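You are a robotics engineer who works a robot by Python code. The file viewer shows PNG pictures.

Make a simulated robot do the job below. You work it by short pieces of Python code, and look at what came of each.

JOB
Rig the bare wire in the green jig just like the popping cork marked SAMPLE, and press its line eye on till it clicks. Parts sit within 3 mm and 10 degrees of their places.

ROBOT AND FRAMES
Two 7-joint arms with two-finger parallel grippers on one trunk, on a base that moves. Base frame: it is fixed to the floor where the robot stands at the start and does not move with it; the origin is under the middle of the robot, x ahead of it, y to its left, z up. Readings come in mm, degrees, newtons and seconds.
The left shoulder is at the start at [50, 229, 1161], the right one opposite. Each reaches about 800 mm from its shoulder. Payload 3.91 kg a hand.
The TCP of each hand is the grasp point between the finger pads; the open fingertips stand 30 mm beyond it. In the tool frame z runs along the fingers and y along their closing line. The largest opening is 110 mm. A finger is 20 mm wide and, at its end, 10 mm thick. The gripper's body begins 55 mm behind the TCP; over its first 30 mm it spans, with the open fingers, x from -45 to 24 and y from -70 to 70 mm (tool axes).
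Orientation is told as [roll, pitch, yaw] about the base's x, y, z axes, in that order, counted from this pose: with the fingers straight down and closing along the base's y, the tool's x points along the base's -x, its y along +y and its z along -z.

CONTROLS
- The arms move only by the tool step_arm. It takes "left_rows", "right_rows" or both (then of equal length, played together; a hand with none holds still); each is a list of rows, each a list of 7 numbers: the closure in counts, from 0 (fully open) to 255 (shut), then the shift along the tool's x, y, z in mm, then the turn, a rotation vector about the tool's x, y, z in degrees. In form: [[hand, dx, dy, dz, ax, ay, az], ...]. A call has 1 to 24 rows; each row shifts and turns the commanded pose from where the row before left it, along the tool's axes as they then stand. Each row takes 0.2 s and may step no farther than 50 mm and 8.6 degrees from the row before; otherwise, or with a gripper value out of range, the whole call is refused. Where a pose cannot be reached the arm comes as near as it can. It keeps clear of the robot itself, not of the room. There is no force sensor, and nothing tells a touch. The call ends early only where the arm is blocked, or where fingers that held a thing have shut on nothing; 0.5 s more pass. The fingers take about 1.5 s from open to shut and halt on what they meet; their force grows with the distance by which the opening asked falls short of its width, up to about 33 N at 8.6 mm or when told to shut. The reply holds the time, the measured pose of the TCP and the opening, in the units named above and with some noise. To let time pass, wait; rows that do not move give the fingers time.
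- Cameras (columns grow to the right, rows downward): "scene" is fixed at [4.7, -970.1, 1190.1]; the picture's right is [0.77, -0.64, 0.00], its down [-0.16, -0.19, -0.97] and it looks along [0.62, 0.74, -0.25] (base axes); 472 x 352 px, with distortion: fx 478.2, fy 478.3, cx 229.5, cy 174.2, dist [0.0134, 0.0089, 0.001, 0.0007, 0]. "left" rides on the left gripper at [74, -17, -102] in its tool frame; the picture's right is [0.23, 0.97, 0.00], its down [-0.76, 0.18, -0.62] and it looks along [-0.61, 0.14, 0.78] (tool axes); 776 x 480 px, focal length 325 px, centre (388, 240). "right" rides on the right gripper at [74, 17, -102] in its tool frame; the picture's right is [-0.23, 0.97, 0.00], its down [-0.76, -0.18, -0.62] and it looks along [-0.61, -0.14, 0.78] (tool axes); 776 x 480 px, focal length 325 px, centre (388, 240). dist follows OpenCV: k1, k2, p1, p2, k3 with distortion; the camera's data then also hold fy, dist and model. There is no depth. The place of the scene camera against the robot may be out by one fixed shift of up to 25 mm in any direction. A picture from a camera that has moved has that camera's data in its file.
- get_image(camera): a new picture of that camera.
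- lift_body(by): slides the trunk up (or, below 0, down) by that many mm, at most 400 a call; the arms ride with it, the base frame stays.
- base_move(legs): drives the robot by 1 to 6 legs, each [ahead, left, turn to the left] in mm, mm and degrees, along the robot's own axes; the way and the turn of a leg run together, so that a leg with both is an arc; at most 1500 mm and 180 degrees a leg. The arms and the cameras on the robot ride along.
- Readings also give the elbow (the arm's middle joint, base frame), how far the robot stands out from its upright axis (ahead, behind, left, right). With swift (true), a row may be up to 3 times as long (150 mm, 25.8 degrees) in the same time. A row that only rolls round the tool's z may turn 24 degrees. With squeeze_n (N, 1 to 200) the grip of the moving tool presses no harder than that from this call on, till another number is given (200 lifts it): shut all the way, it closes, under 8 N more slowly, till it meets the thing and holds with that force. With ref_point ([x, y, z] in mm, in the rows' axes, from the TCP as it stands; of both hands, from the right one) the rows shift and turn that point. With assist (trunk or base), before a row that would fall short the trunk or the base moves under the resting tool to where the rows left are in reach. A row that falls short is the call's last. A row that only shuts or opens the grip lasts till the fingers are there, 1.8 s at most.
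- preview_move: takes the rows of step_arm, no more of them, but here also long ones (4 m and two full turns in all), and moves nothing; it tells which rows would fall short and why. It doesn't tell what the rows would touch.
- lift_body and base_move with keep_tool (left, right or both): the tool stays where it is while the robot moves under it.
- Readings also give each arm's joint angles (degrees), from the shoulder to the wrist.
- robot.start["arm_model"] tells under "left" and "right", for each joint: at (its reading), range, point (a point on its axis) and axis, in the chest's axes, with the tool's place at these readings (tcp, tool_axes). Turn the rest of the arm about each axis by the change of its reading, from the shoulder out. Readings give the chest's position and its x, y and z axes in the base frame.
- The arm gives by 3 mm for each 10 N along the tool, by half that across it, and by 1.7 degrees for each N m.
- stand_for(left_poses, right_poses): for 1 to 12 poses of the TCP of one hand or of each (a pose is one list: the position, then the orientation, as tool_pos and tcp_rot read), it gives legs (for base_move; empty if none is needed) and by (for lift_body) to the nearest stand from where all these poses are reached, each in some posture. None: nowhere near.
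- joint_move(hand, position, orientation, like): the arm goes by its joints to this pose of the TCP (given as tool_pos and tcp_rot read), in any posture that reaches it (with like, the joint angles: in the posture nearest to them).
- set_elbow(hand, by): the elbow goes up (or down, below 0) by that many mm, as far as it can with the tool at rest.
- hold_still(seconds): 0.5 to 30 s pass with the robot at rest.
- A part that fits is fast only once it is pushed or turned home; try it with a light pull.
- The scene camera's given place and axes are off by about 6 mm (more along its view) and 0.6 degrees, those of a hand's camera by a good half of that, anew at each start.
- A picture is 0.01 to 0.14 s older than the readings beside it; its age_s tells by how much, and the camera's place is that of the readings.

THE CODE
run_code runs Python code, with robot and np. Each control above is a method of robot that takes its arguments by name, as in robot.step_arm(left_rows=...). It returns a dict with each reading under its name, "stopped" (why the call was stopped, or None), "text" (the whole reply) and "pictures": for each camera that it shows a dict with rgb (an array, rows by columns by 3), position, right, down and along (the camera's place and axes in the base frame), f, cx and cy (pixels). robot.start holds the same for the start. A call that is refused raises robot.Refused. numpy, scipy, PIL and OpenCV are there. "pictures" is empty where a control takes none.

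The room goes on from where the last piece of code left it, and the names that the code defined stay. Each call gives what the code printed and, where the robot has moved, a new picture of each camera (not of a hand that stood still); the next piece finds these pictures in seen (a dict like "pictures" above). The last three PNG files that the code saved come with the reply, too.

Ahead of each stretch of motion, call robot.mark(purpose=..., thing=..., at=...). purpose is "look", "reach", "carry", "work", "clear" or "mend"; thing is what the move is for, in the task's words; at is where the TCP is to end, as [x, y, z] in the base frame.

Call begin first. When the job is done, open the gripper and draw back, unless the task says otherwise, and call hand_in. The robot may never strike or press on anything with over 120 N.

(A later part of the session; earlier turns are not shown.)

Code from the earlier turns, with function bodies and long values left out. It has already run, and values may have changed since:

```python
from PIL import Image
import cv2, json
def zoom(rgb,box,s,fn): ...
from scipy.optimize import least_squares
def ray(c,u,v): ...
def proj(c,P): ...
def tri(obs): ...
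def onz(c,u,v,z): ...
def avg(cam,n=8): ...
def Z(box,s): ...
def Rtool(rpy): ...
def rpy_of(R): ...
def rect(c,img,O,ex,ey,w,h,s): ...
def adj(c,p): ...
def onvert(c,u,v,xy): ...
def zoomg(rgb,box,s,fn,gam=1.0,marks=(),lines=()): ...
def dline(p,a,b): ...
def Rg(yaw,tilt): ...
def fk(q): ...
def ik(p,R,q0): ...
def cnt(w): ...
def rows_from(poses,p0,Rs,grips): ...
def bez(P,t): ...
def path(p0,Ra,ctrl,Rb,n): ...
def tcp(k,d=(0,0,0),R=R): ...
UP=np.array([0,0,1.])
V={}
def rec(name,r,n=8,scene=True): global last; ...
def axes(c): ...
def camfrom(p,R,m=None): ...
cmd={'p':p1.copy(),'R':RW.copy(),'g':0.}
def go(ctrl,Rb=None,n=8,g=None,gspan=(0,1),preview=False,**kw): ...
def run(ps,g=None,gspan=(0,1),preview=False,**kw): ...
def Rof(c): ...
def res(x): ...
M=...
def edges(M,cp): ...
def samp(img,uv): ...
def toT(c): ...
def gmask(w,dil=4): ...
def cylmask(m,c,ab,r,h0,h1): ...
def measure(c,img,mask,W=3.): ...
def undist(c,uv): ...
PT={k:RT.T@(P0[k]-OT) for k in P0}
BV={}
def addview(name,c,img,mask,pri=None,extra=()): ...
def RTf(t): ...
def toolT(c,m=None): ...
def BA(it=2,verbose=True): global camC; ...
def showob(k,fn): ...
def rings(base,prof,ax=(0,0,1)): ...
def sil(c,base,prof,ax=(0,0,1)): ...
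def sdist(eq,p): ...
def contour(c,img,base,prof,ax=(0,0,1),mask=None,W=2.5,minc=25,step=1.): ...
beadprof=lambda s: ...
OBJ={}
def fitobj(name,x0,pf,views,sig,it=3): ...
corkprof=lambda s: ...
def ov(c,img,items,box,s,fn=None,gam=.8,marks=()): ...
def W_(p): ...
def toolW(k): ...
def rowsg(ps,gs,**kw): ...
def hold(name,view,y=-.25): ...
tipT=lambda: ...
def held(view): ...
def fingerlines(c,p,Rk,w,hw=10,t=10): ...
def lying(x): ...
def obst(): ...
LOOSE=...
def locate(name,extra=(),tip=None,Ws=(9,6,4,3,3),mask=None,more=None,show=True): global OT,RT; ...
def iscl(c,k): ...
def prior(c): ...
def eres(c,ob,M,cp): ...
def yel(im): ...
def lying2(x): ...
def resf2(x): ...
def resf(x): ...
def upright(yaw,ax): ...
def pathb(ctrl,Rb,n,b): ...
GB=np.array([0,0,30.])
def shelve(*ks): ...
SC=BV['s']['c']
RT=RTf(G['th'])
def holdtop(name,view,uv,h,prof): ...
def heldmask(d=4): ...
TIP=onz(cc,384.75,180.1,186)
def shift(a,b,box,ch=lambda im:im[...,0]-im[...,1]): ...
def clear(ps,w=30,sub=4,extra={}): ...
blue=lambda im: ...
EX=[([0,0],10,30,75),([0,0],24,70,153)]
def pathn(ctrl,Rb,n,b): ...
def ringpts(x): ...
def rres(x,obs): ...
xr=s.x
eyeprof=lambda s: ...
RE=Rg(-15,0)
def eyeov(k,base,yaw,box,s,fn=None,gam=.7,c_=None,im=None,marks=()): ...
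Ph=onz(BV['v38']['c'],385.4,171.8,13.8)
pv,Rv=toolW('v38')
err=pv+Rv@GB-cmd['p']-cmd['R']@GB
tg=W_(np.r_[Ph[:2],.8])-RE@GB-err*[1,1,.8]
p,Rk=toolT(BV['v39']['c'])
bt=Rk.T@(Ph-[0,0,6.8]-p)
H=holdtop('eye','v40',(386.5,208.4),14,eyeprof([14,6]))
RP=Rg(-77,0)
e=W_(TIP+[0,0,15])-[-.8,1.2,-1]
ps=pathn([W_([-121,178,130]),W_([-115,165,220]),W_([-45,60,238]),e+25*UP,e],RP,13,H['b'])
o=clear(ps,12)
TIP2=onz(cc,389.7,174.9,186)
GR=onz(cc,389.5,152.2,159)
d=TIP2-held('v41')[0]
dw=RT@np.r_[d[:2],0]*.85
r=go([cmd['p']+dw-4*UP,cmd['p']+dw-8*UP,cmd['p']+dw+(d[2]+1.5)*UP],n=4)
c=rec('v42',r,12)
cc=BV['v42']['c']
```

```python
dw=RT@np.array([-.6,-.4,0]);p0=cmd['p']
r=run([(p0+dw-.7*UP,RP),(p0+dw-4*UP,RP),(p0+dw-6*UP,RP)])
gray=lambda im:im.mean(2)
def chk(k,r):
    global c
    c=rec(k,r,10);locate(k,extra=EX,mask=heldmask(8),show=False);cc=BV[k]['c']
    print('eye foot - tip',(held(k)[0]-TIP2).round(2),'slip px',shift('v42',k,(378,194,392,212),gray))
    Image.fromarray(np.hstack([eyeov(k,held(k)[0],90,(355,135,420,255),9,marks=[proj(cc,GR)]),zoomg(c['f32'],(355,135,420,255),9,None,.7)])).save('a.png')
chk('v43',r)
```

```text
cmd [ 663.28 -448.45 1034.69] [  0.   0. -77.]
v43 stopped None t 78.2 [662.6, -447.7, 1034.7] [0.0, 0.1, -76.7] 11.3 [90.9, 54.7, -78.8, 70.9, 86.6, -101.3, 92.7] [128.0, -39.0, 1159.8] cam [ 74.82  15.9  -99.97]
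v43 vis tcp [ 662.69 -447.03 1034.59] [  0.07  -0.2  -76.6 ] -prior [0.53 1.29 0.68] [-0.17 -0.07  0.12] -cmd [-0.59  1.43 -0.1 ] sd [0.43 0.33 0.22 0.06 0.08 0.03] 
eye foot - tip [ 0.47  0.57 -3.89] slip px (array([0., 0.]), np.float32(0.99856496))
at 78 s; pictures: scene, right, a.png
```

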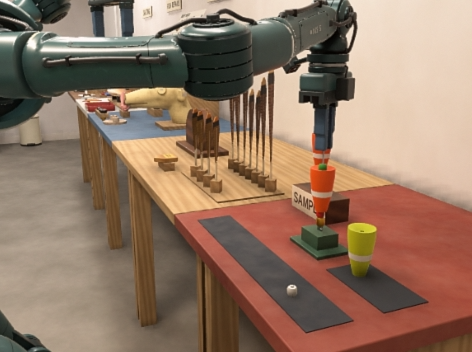

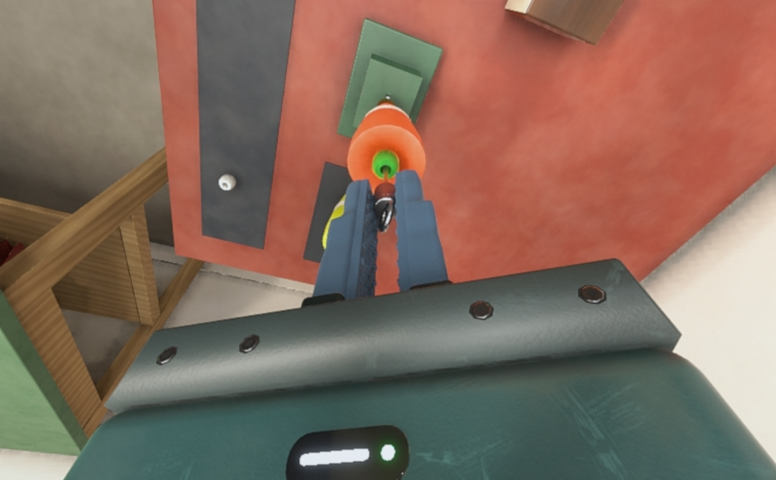

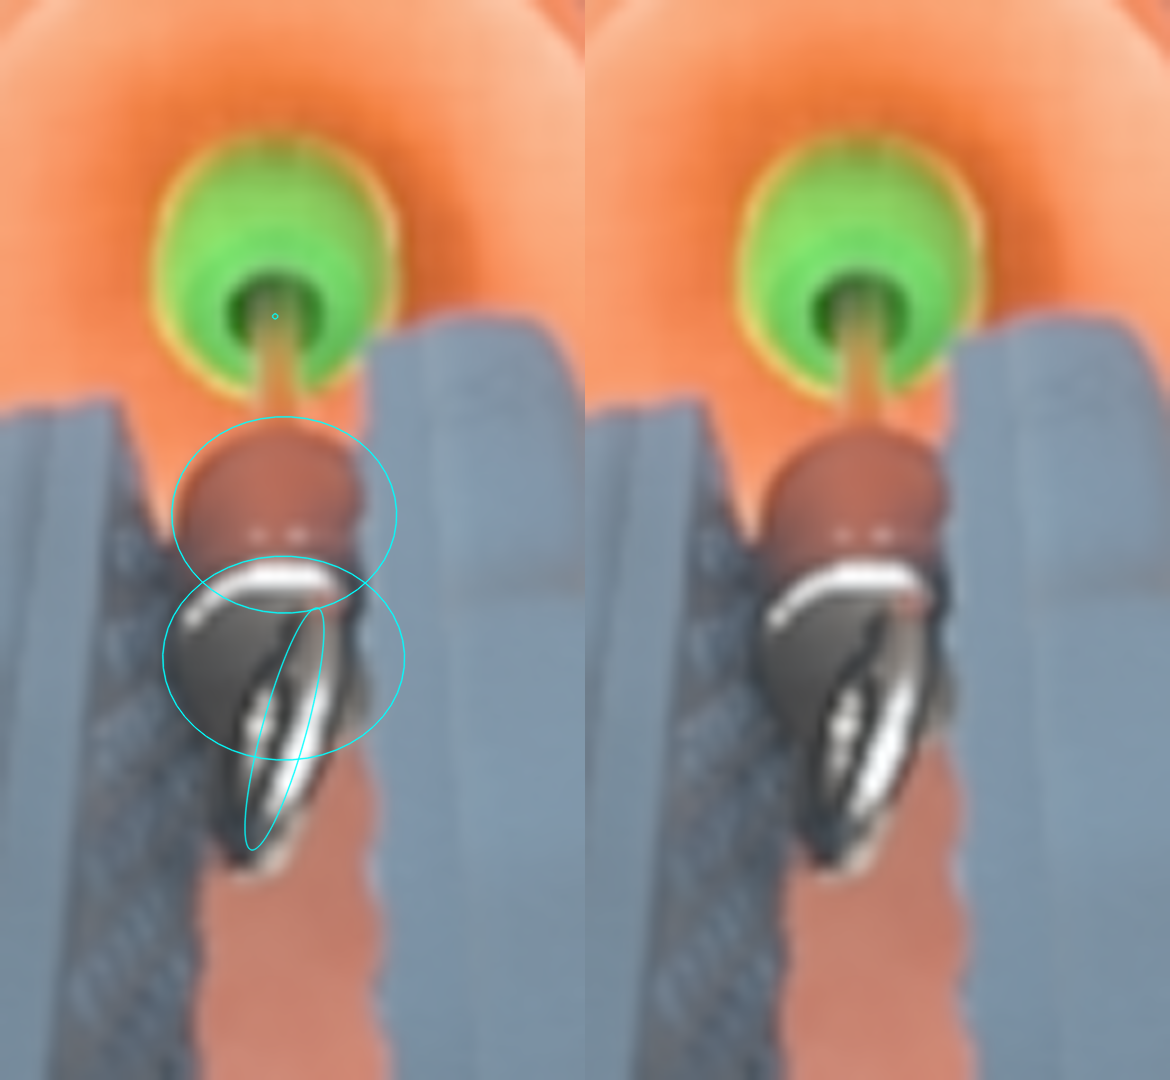

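```python
dw=RT@np.array([-.35,-.25,0]);p0=cmd['p']
robot.mark(purpose='work',thing='press the line eye on till it clicks',at=list(map(float,p0-7*UP)))
r=run([(p0+dw,RP),(p0+dw-2*UP,RP),(p0+dw-5*UP,RP),(p0+dw-7.5*UP,RP),(p0+dw-9.5*UP,RP),(p0+dw-10.5*UP,RP)],squeeze_n=30)
chk('v44',r)
```

```text
cmd [ 662.87 -448.58 1024.19] [  0.   0. -77.]
v44 stopped None t 79.6 [661.7, -447.1, 1026.5] [0.4, -0.1, -77.0] 10.5 [89.9, 54.9, -78.8, 71.5, 86.3, -100.3, 93.2] [128.4, -39.8, 1159.8] cam [  75.96   16.34 -102.02]
v44 vis tcp [ 661.65 -446.33 1026.69] [  0.31  -0.39 -76.91] -prior [ 0.42  0.77 -0.04] [-0.19 -0.17 -0.06] -cmd [-1.22  2.24  2.5 ] sd [0.41 0.32 0.21 0.06 0.08 0.03] 
eye foot - tip [ -0.58   0.88 -11.79] slip px (array([0., 0.]), np.float32(0.99432737))
at 80 s; pictures: scene, right, a.png
```

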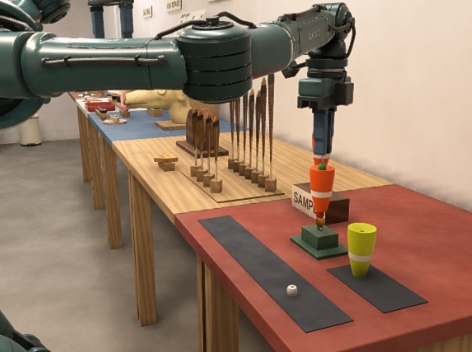

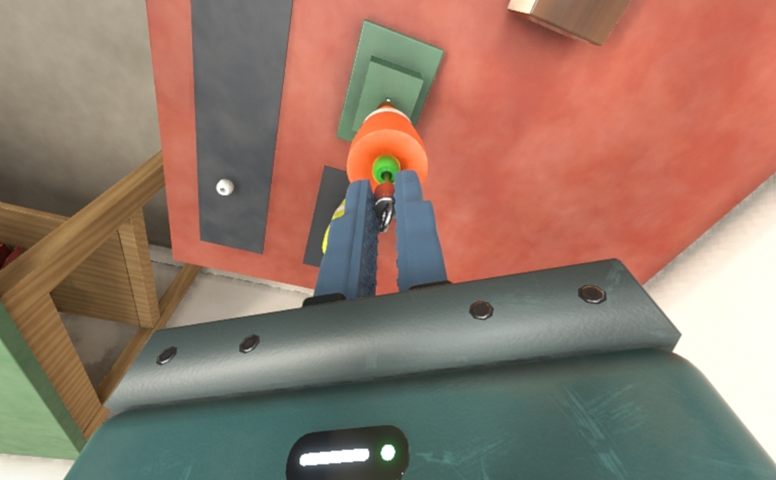

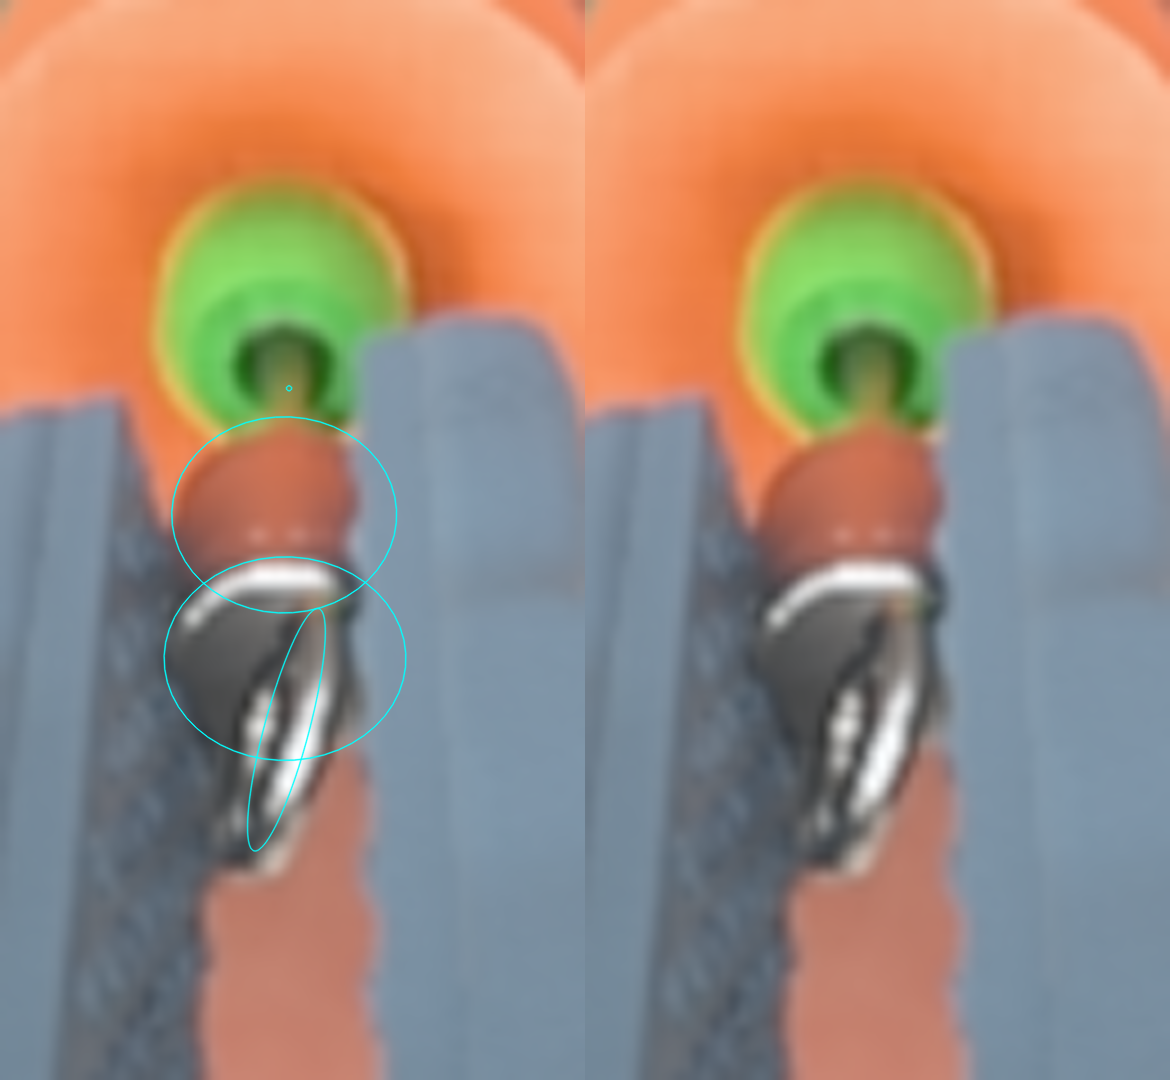

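```python
p0=cmd['p']
r=run([(p0-1.5*UP,RP),(p0-3*UP,RP)])
chk('v45',r)
def flowpose(k,ref='v43'):
    # camera pose relative to a reference view, from tracked patches with known places
    cr=BV[ref]['c'];P=[GR]+[np.array(q,float) for q in([-133.5,-138.3,8],[M['m1a0'],M['m1b0'],0],[M['m1a1'],M['m1b0'],0],[M['m2a0'],M['m2b1'],0],[M['m2a0'],M['m2b0'],0],[-34,49.4,4],[34,49.4,4],[-34,-49.4,5],[-22,28,32],[22,28,32],[70,90.4,50],[130,90.4,50])]
    uv=proj(cr,np.array(P));g=lambda n:np.clip(V[n]['f32'].mean(2),0,255).astype(np.uint8)
    q,st,er=cv2.calcOpticalFlowPyrLK(g(ref),g(k),(uv-.5).astype(np.float32),(proj(BV[k]['c'],np.array(P))-.5).astype(np.float32),winSize=(13,13),maxLevel=0,flags=cv2.OPTFLOW_USE_INITIAL_FLOW)
    s=least_squares(lambda x:((proj(adj(cr,x),np.array(P))-q-.5)/.1).ravel(),np.zeros(6),loss='soft_l1')
    p,Rk=toolT(adj(cr,s.x));print(k,(p+Rk@H['b']-TIP2).round(2),'give',round((W_(p)-V[k]['cmd'][0])[2],2),'res',np.median(abs(s.fun)).round(2),abs(s.fun).max().round(1))
for k in('v42','v44','v45'): flowpose(k)
```

```text
cmd [ 662.87 -448.58 1021.19] [  0.   0. -77.]
v45 stopped None t 80.4 [661.9, -447.4, 1026.4] [0.4, -0.1, -77.0] 10.5 [89.8, 55.0, -78.7, 71.3, 86.3, -100.2, 93.0] [128.1, -39.4, 1159.8] cam [  74.18   14.7  -101.83]
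v45 vis tcp [ 662.3  -446.81 1026.61] [  0.47  -0.3  -76.85] -prior [1.16 1.59 0.11] [-0.13  0.04 -0.02] -cmd [-0.56  1.77  5.42] sd [0.41 0.31 0.21 0.05 0.08 0.03] 
eye foot - tip [  0.24   0.72 -11.88] slip px (array([0., 0.]), np.float32(0.9894222))
v42 [0.75 0.77 0.86] give -1.35 res 0.66 3.8
v44 [  0.03   0.28 -11.68] give 2.62 res 1.12 15.0
v45 [  0.27   0.09 -11.58] give 5.72 res 1.18 15.1
at 80 s; pictures: scene, a.png
```

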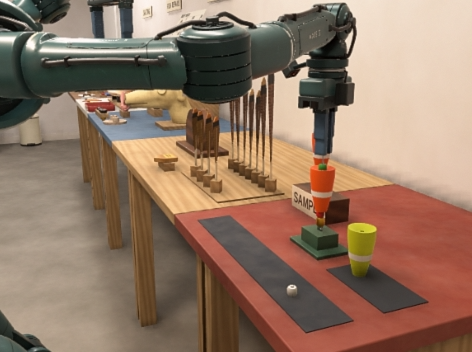

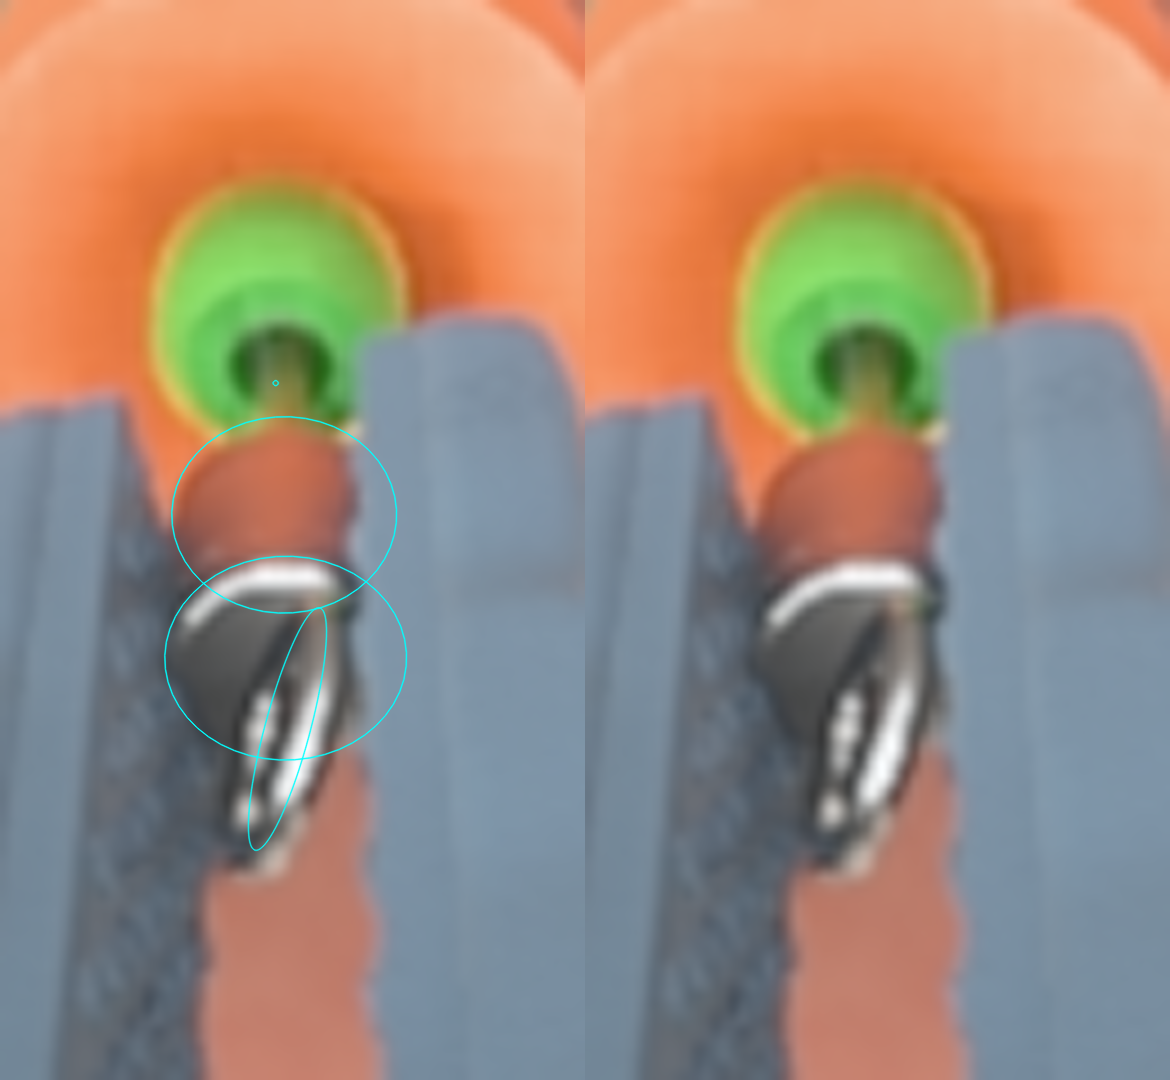

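```python
p0=cmd['p']
robot.mark(purpose='work',thing='try the line eye with a light pull',at=list(map(float,p0+8.5*UP)))
r=run([(p0+3*UP,RP),(p0+6.5*UP,RP),(p0+8.5*UP,RP)])
chk('v46',r);flowpose('v46')
```

```text
cmd [ 662.87 -448.58 1029.69] [  0.   0. -77.]
v46 stopped None t 81.4 [661.2, -447.6, 1027.5] [0.1, 0.0, -76.9] 10.5 [90.0, 55.0, -78.5, 71.4, 86.3, -100.7, 93.1] [128.2, -39.7, 1159.9] cam [  74.65   15.6  -100.47]
v46 vis tcp [ 661.64 -447.15 1026.91] [  0.1   -0.26 -76.86] -prior [ 1.05  1.14 -0.02] [-0.19 -0.03  0.06] -cmd [-1.22  1.43 -2.78] sd [0.41 0.31 0.21 0.05 0.08 0.03] 
eye foot - tip [ -0.46   0.1  -11.57] slip px (array([0., 0.]), np.float32(0.99054146))
v46 [  0.12  -0.12 -11.79] give -2.99 res 0.89 10.0
at 81 s; pictures: scene, a.png
```

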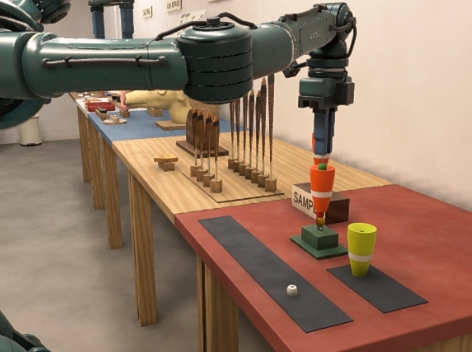

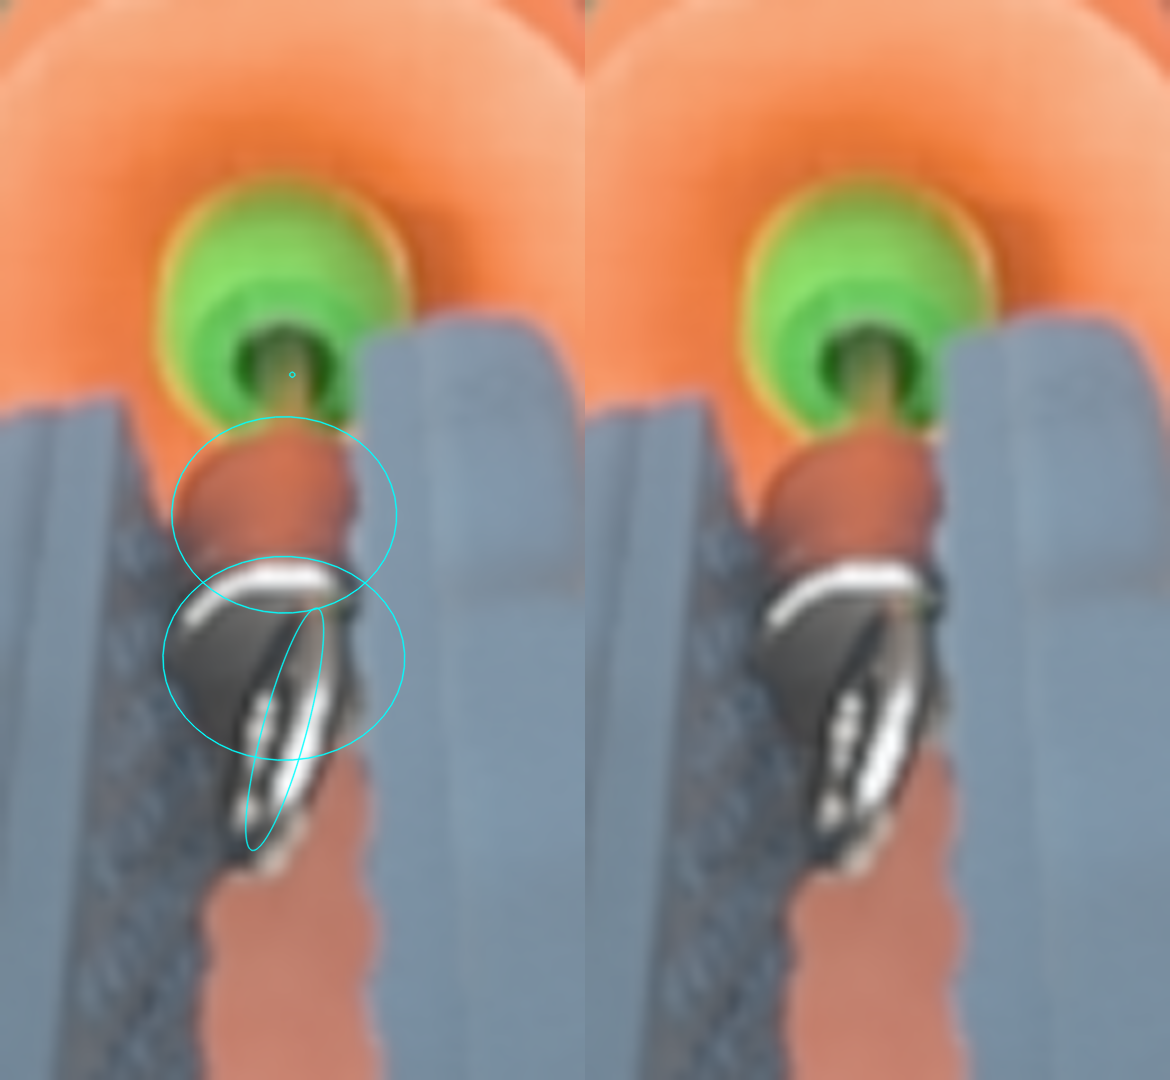

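```python
robot.mark(purpose='clear',thing='line eye',at=list(map(float,W_([-110,25,290]))))
r=rowsg([(cmd['p'],cmd['R'])],[cnt(34)])
chk('v47',r);flowpose('v47')
```

```text
cmd [ 662.87 -448.58 1029.69] [  0.   0. -77.]
v47 stopped None t 82.1 [662.5, -448.2, 1029.1] [0.1, 0.0, -76.9] 33.6 [90.1, 55.0, -78.5, 71.4, 86.3, -100.9, 93.1] [128.1, -39.7, 1160.1] cam [  74.42   15.23 -100.17]
v47 vis tcp [ 661.64 -447.15 1028.51] [  0.12  -0.25 -76.87] -prior [-0.12  1.95  0.09] [-0.11 -0.03  0.04] -cmd [-1.23  1.43 -1.18] sd [0.42 0.32 0.21 0.06 0.08 0.03] 
eye foot - tip [-0.46  0.12 -9.97] slip px (array([ 0.  , -1.25]), np.float32(0.9172963))
v47 [  0.28  -0.22 -10.83] give -2.03 res 1.65 100.3
at 82 s; pictures: scene, right, a.png
```

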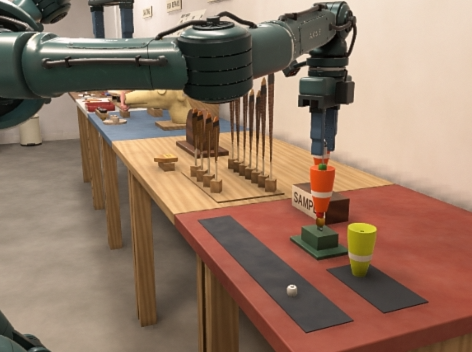

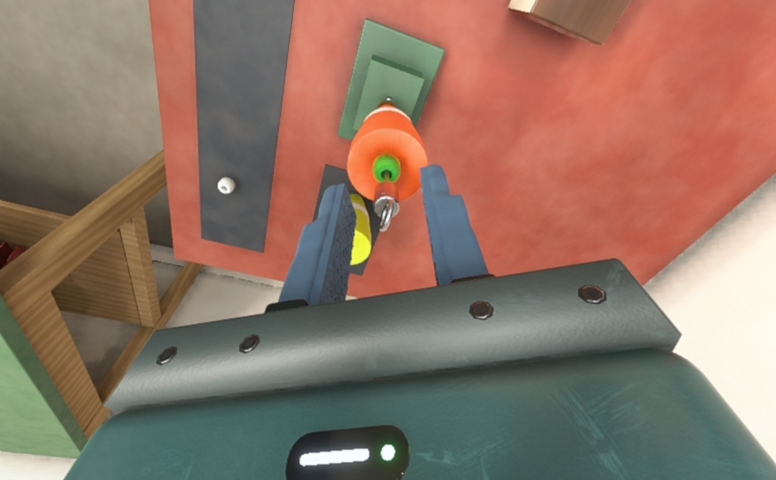

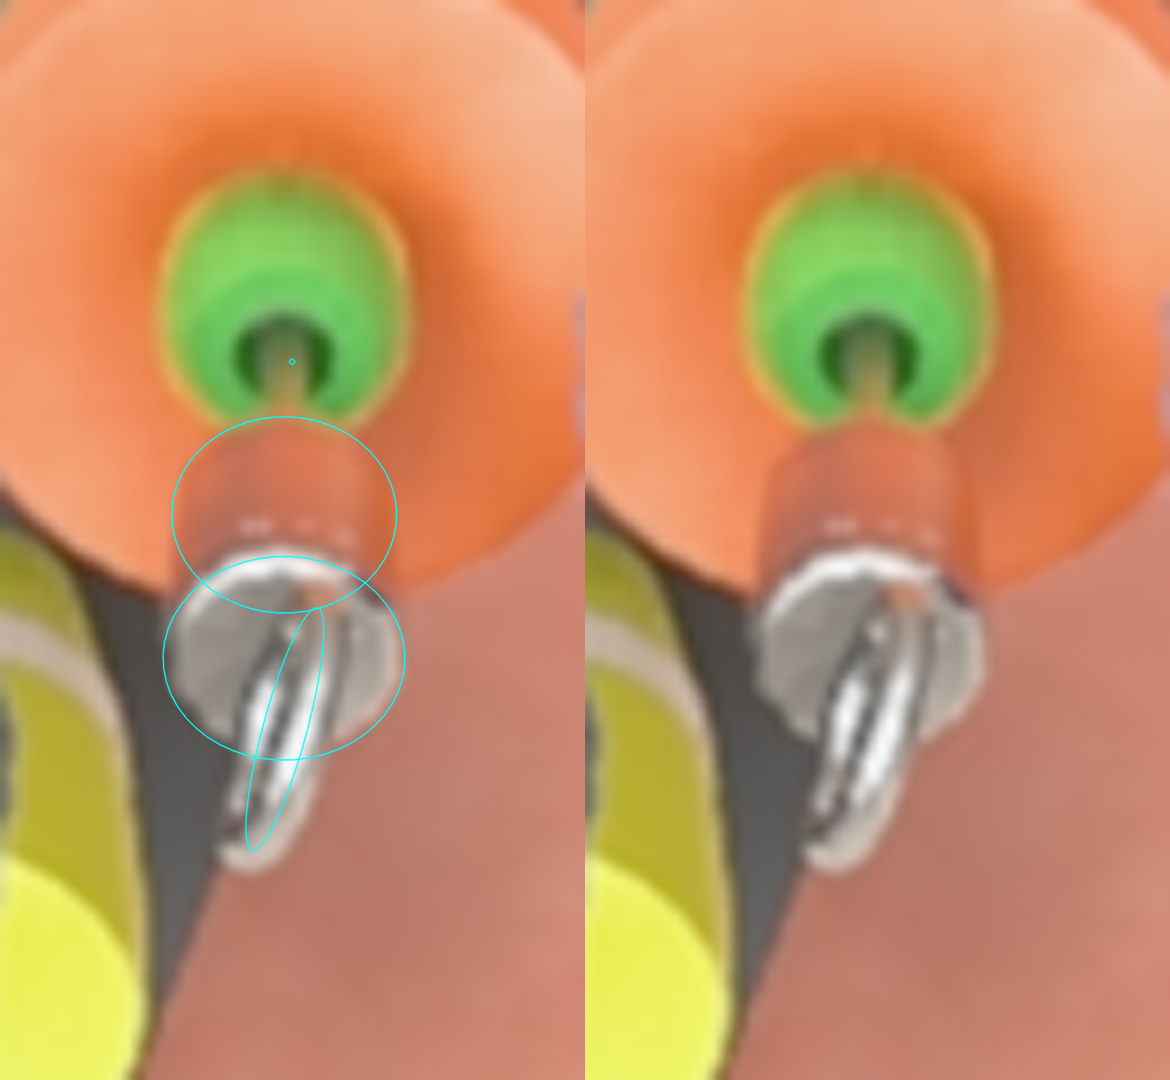

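```python
LOOSE['eye']=([[0,0,h] for h in(180,188,195)],7)
ps=pathn([W_([0,0,250]),W_([-30,5,270]),W_([-115,20,270])],Rg(-50,15),9,GB);o=clear(ps,33);assert o['eye'][0]>7
r=run(ps)
c=rec('v48',r,12);locate('v48',extra=EX,show=False)
im=c['scene']['f32']
zoomg(im,(290,100,360,245),8,'a.png');zoomg(c['f32'],(330,90,680,300),4,'b.png')
BV['s']['img0']=BV['s']['img'];BV['s']['img']=im
x0=OBJ['orange']['x'].copy();x0[:3]=[0,0,71]
fitobj('rig',x0,corkprof,['v48','v34','s'],np.array([5,5,5,.3]+[.2]*7),4)
y0=OBJ['yellow']['base'].copy();fitobj('yellow',OBJ['yellow']['x'],corkprof,['v34','s'],np.array([5,5,5,.3]+[.2]*7),3);print(y0)
BV['s']['img']=BV['s']['img0']
ims=[]
for b_ in(OBJ['sample']['base'],OBJ['rig']['base']):
    d=b_-SC['position'];ex=np.cross(d,UP);ex/=np.linalg.norm(ex)
    ims.append(rect(SC,c['scene']['rgb'],b_-30*ex+140*UP,ex,-UP,60,185,6))
a=np.ascontiguousarray(np.hstack(ims))
for h in(-29.5,-13.5,-.5,88,104.4,118.4): cv2.line(a,(0,int((140-h)*6)),(720,int((140-h)*6)),(0,255,255),1)
Image.fromarray(a).save('c.png')
```

```text
{'wire': (14.8, 'fR'), 'sample': (95.0, 'body'), 'yellow': (124.9, 'fR'), 'jig': (147.8, 'fR'), 'block': (155.1, 'fL'), 'white': (228.6, 'fR'), 'rig': (28.3, 'fR'), 'rim': (28.8, 'fR'), 'eye': (8.8, 'fR')}
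cmd [ 554.08 -387.26 1120.46] [  0. -15. -50.]
v48 stopped None t 84.3 [553.8, -387.0, 1117.8] [0.1, -15.1, -50.1] 33.6 [100.0, 65.7, -75.1, 110.8, 86.9, -112.1, 92.3] [127.2, -40.0, 1159.8] cam [  75.65   16.14 -101.69]
v48 vis tcp [ 554.3  -385.92 1117.35] [  0.02 -15.35 -50.06] -prior [ 0.76  1.31 -0.44] [-0.3   0.02 -0.04] -cmd [ 0.22  1.34 -3.11] sd [0.51 0.52 0.36 0.06 0.07 0.04] 
rig [ 0.55  0.21 68.89 80.45 10.19 13.23 16.28 18.12 19.25 21.56 22.03] {'v48': (136, 0.04, 0.26), 'v34': (175, 0.01, 0.2), 's': (126, -0.08, 0.25)}
yellow [   0.   -119.57    0.47   79.91   10.34   13.38   16.43   18.6    19.67   21.79   22.16] {'v34': (234, 0.04, 0.12), 's': (143, -0.07, 0.16)}
[  -0.15372487 -119.60695507    0.62094354]
at 84 s; pictures: scene, right, a.png, b.png, c.png
```

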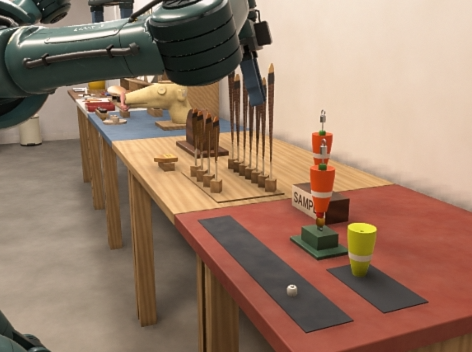

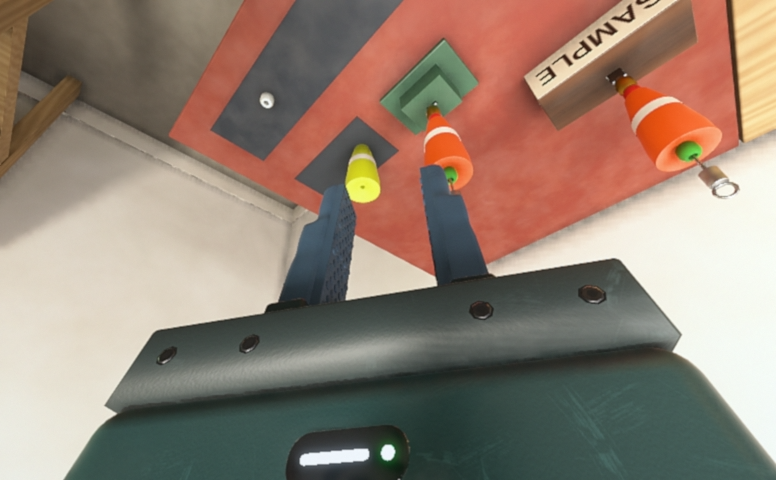

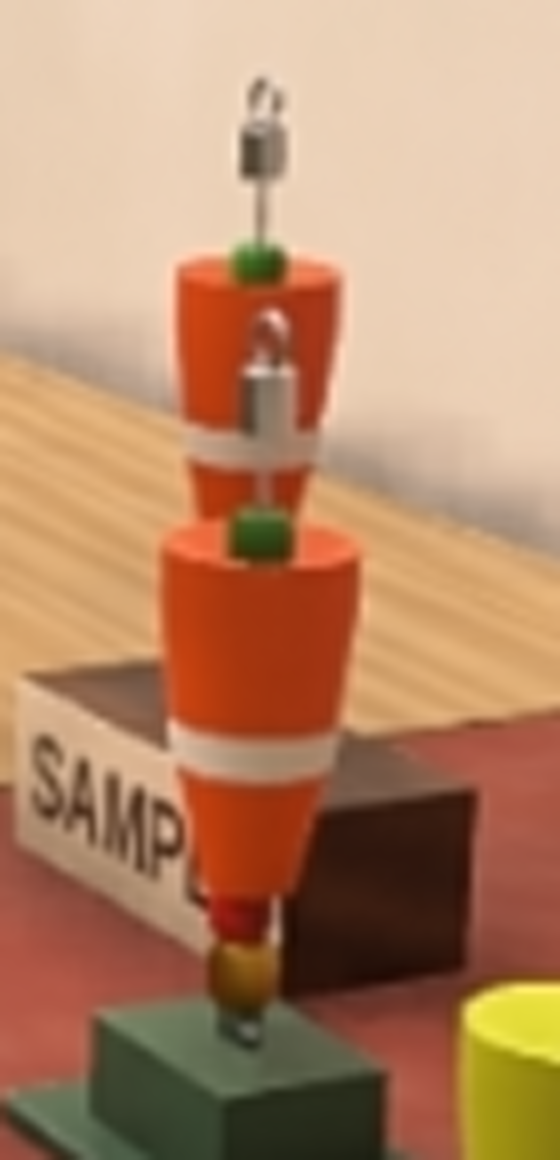

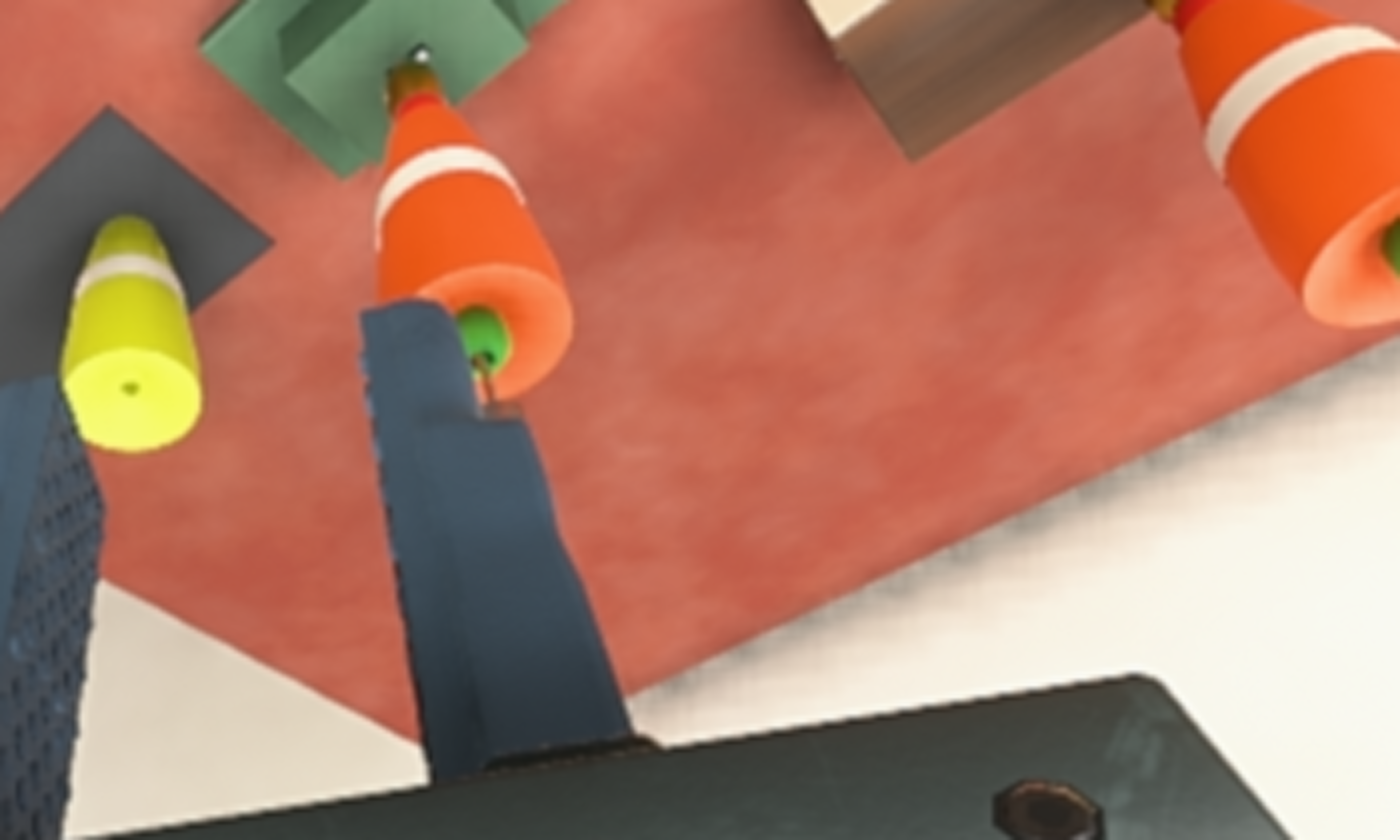

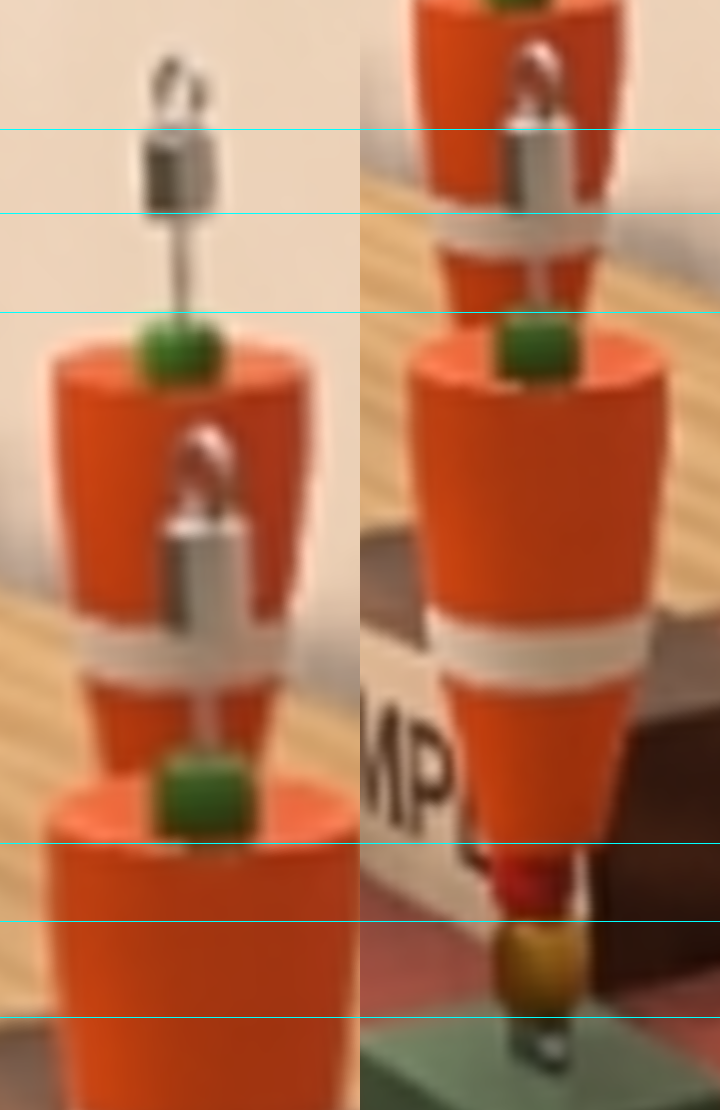

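Request:
hand_in()

```text
Handed in.
```

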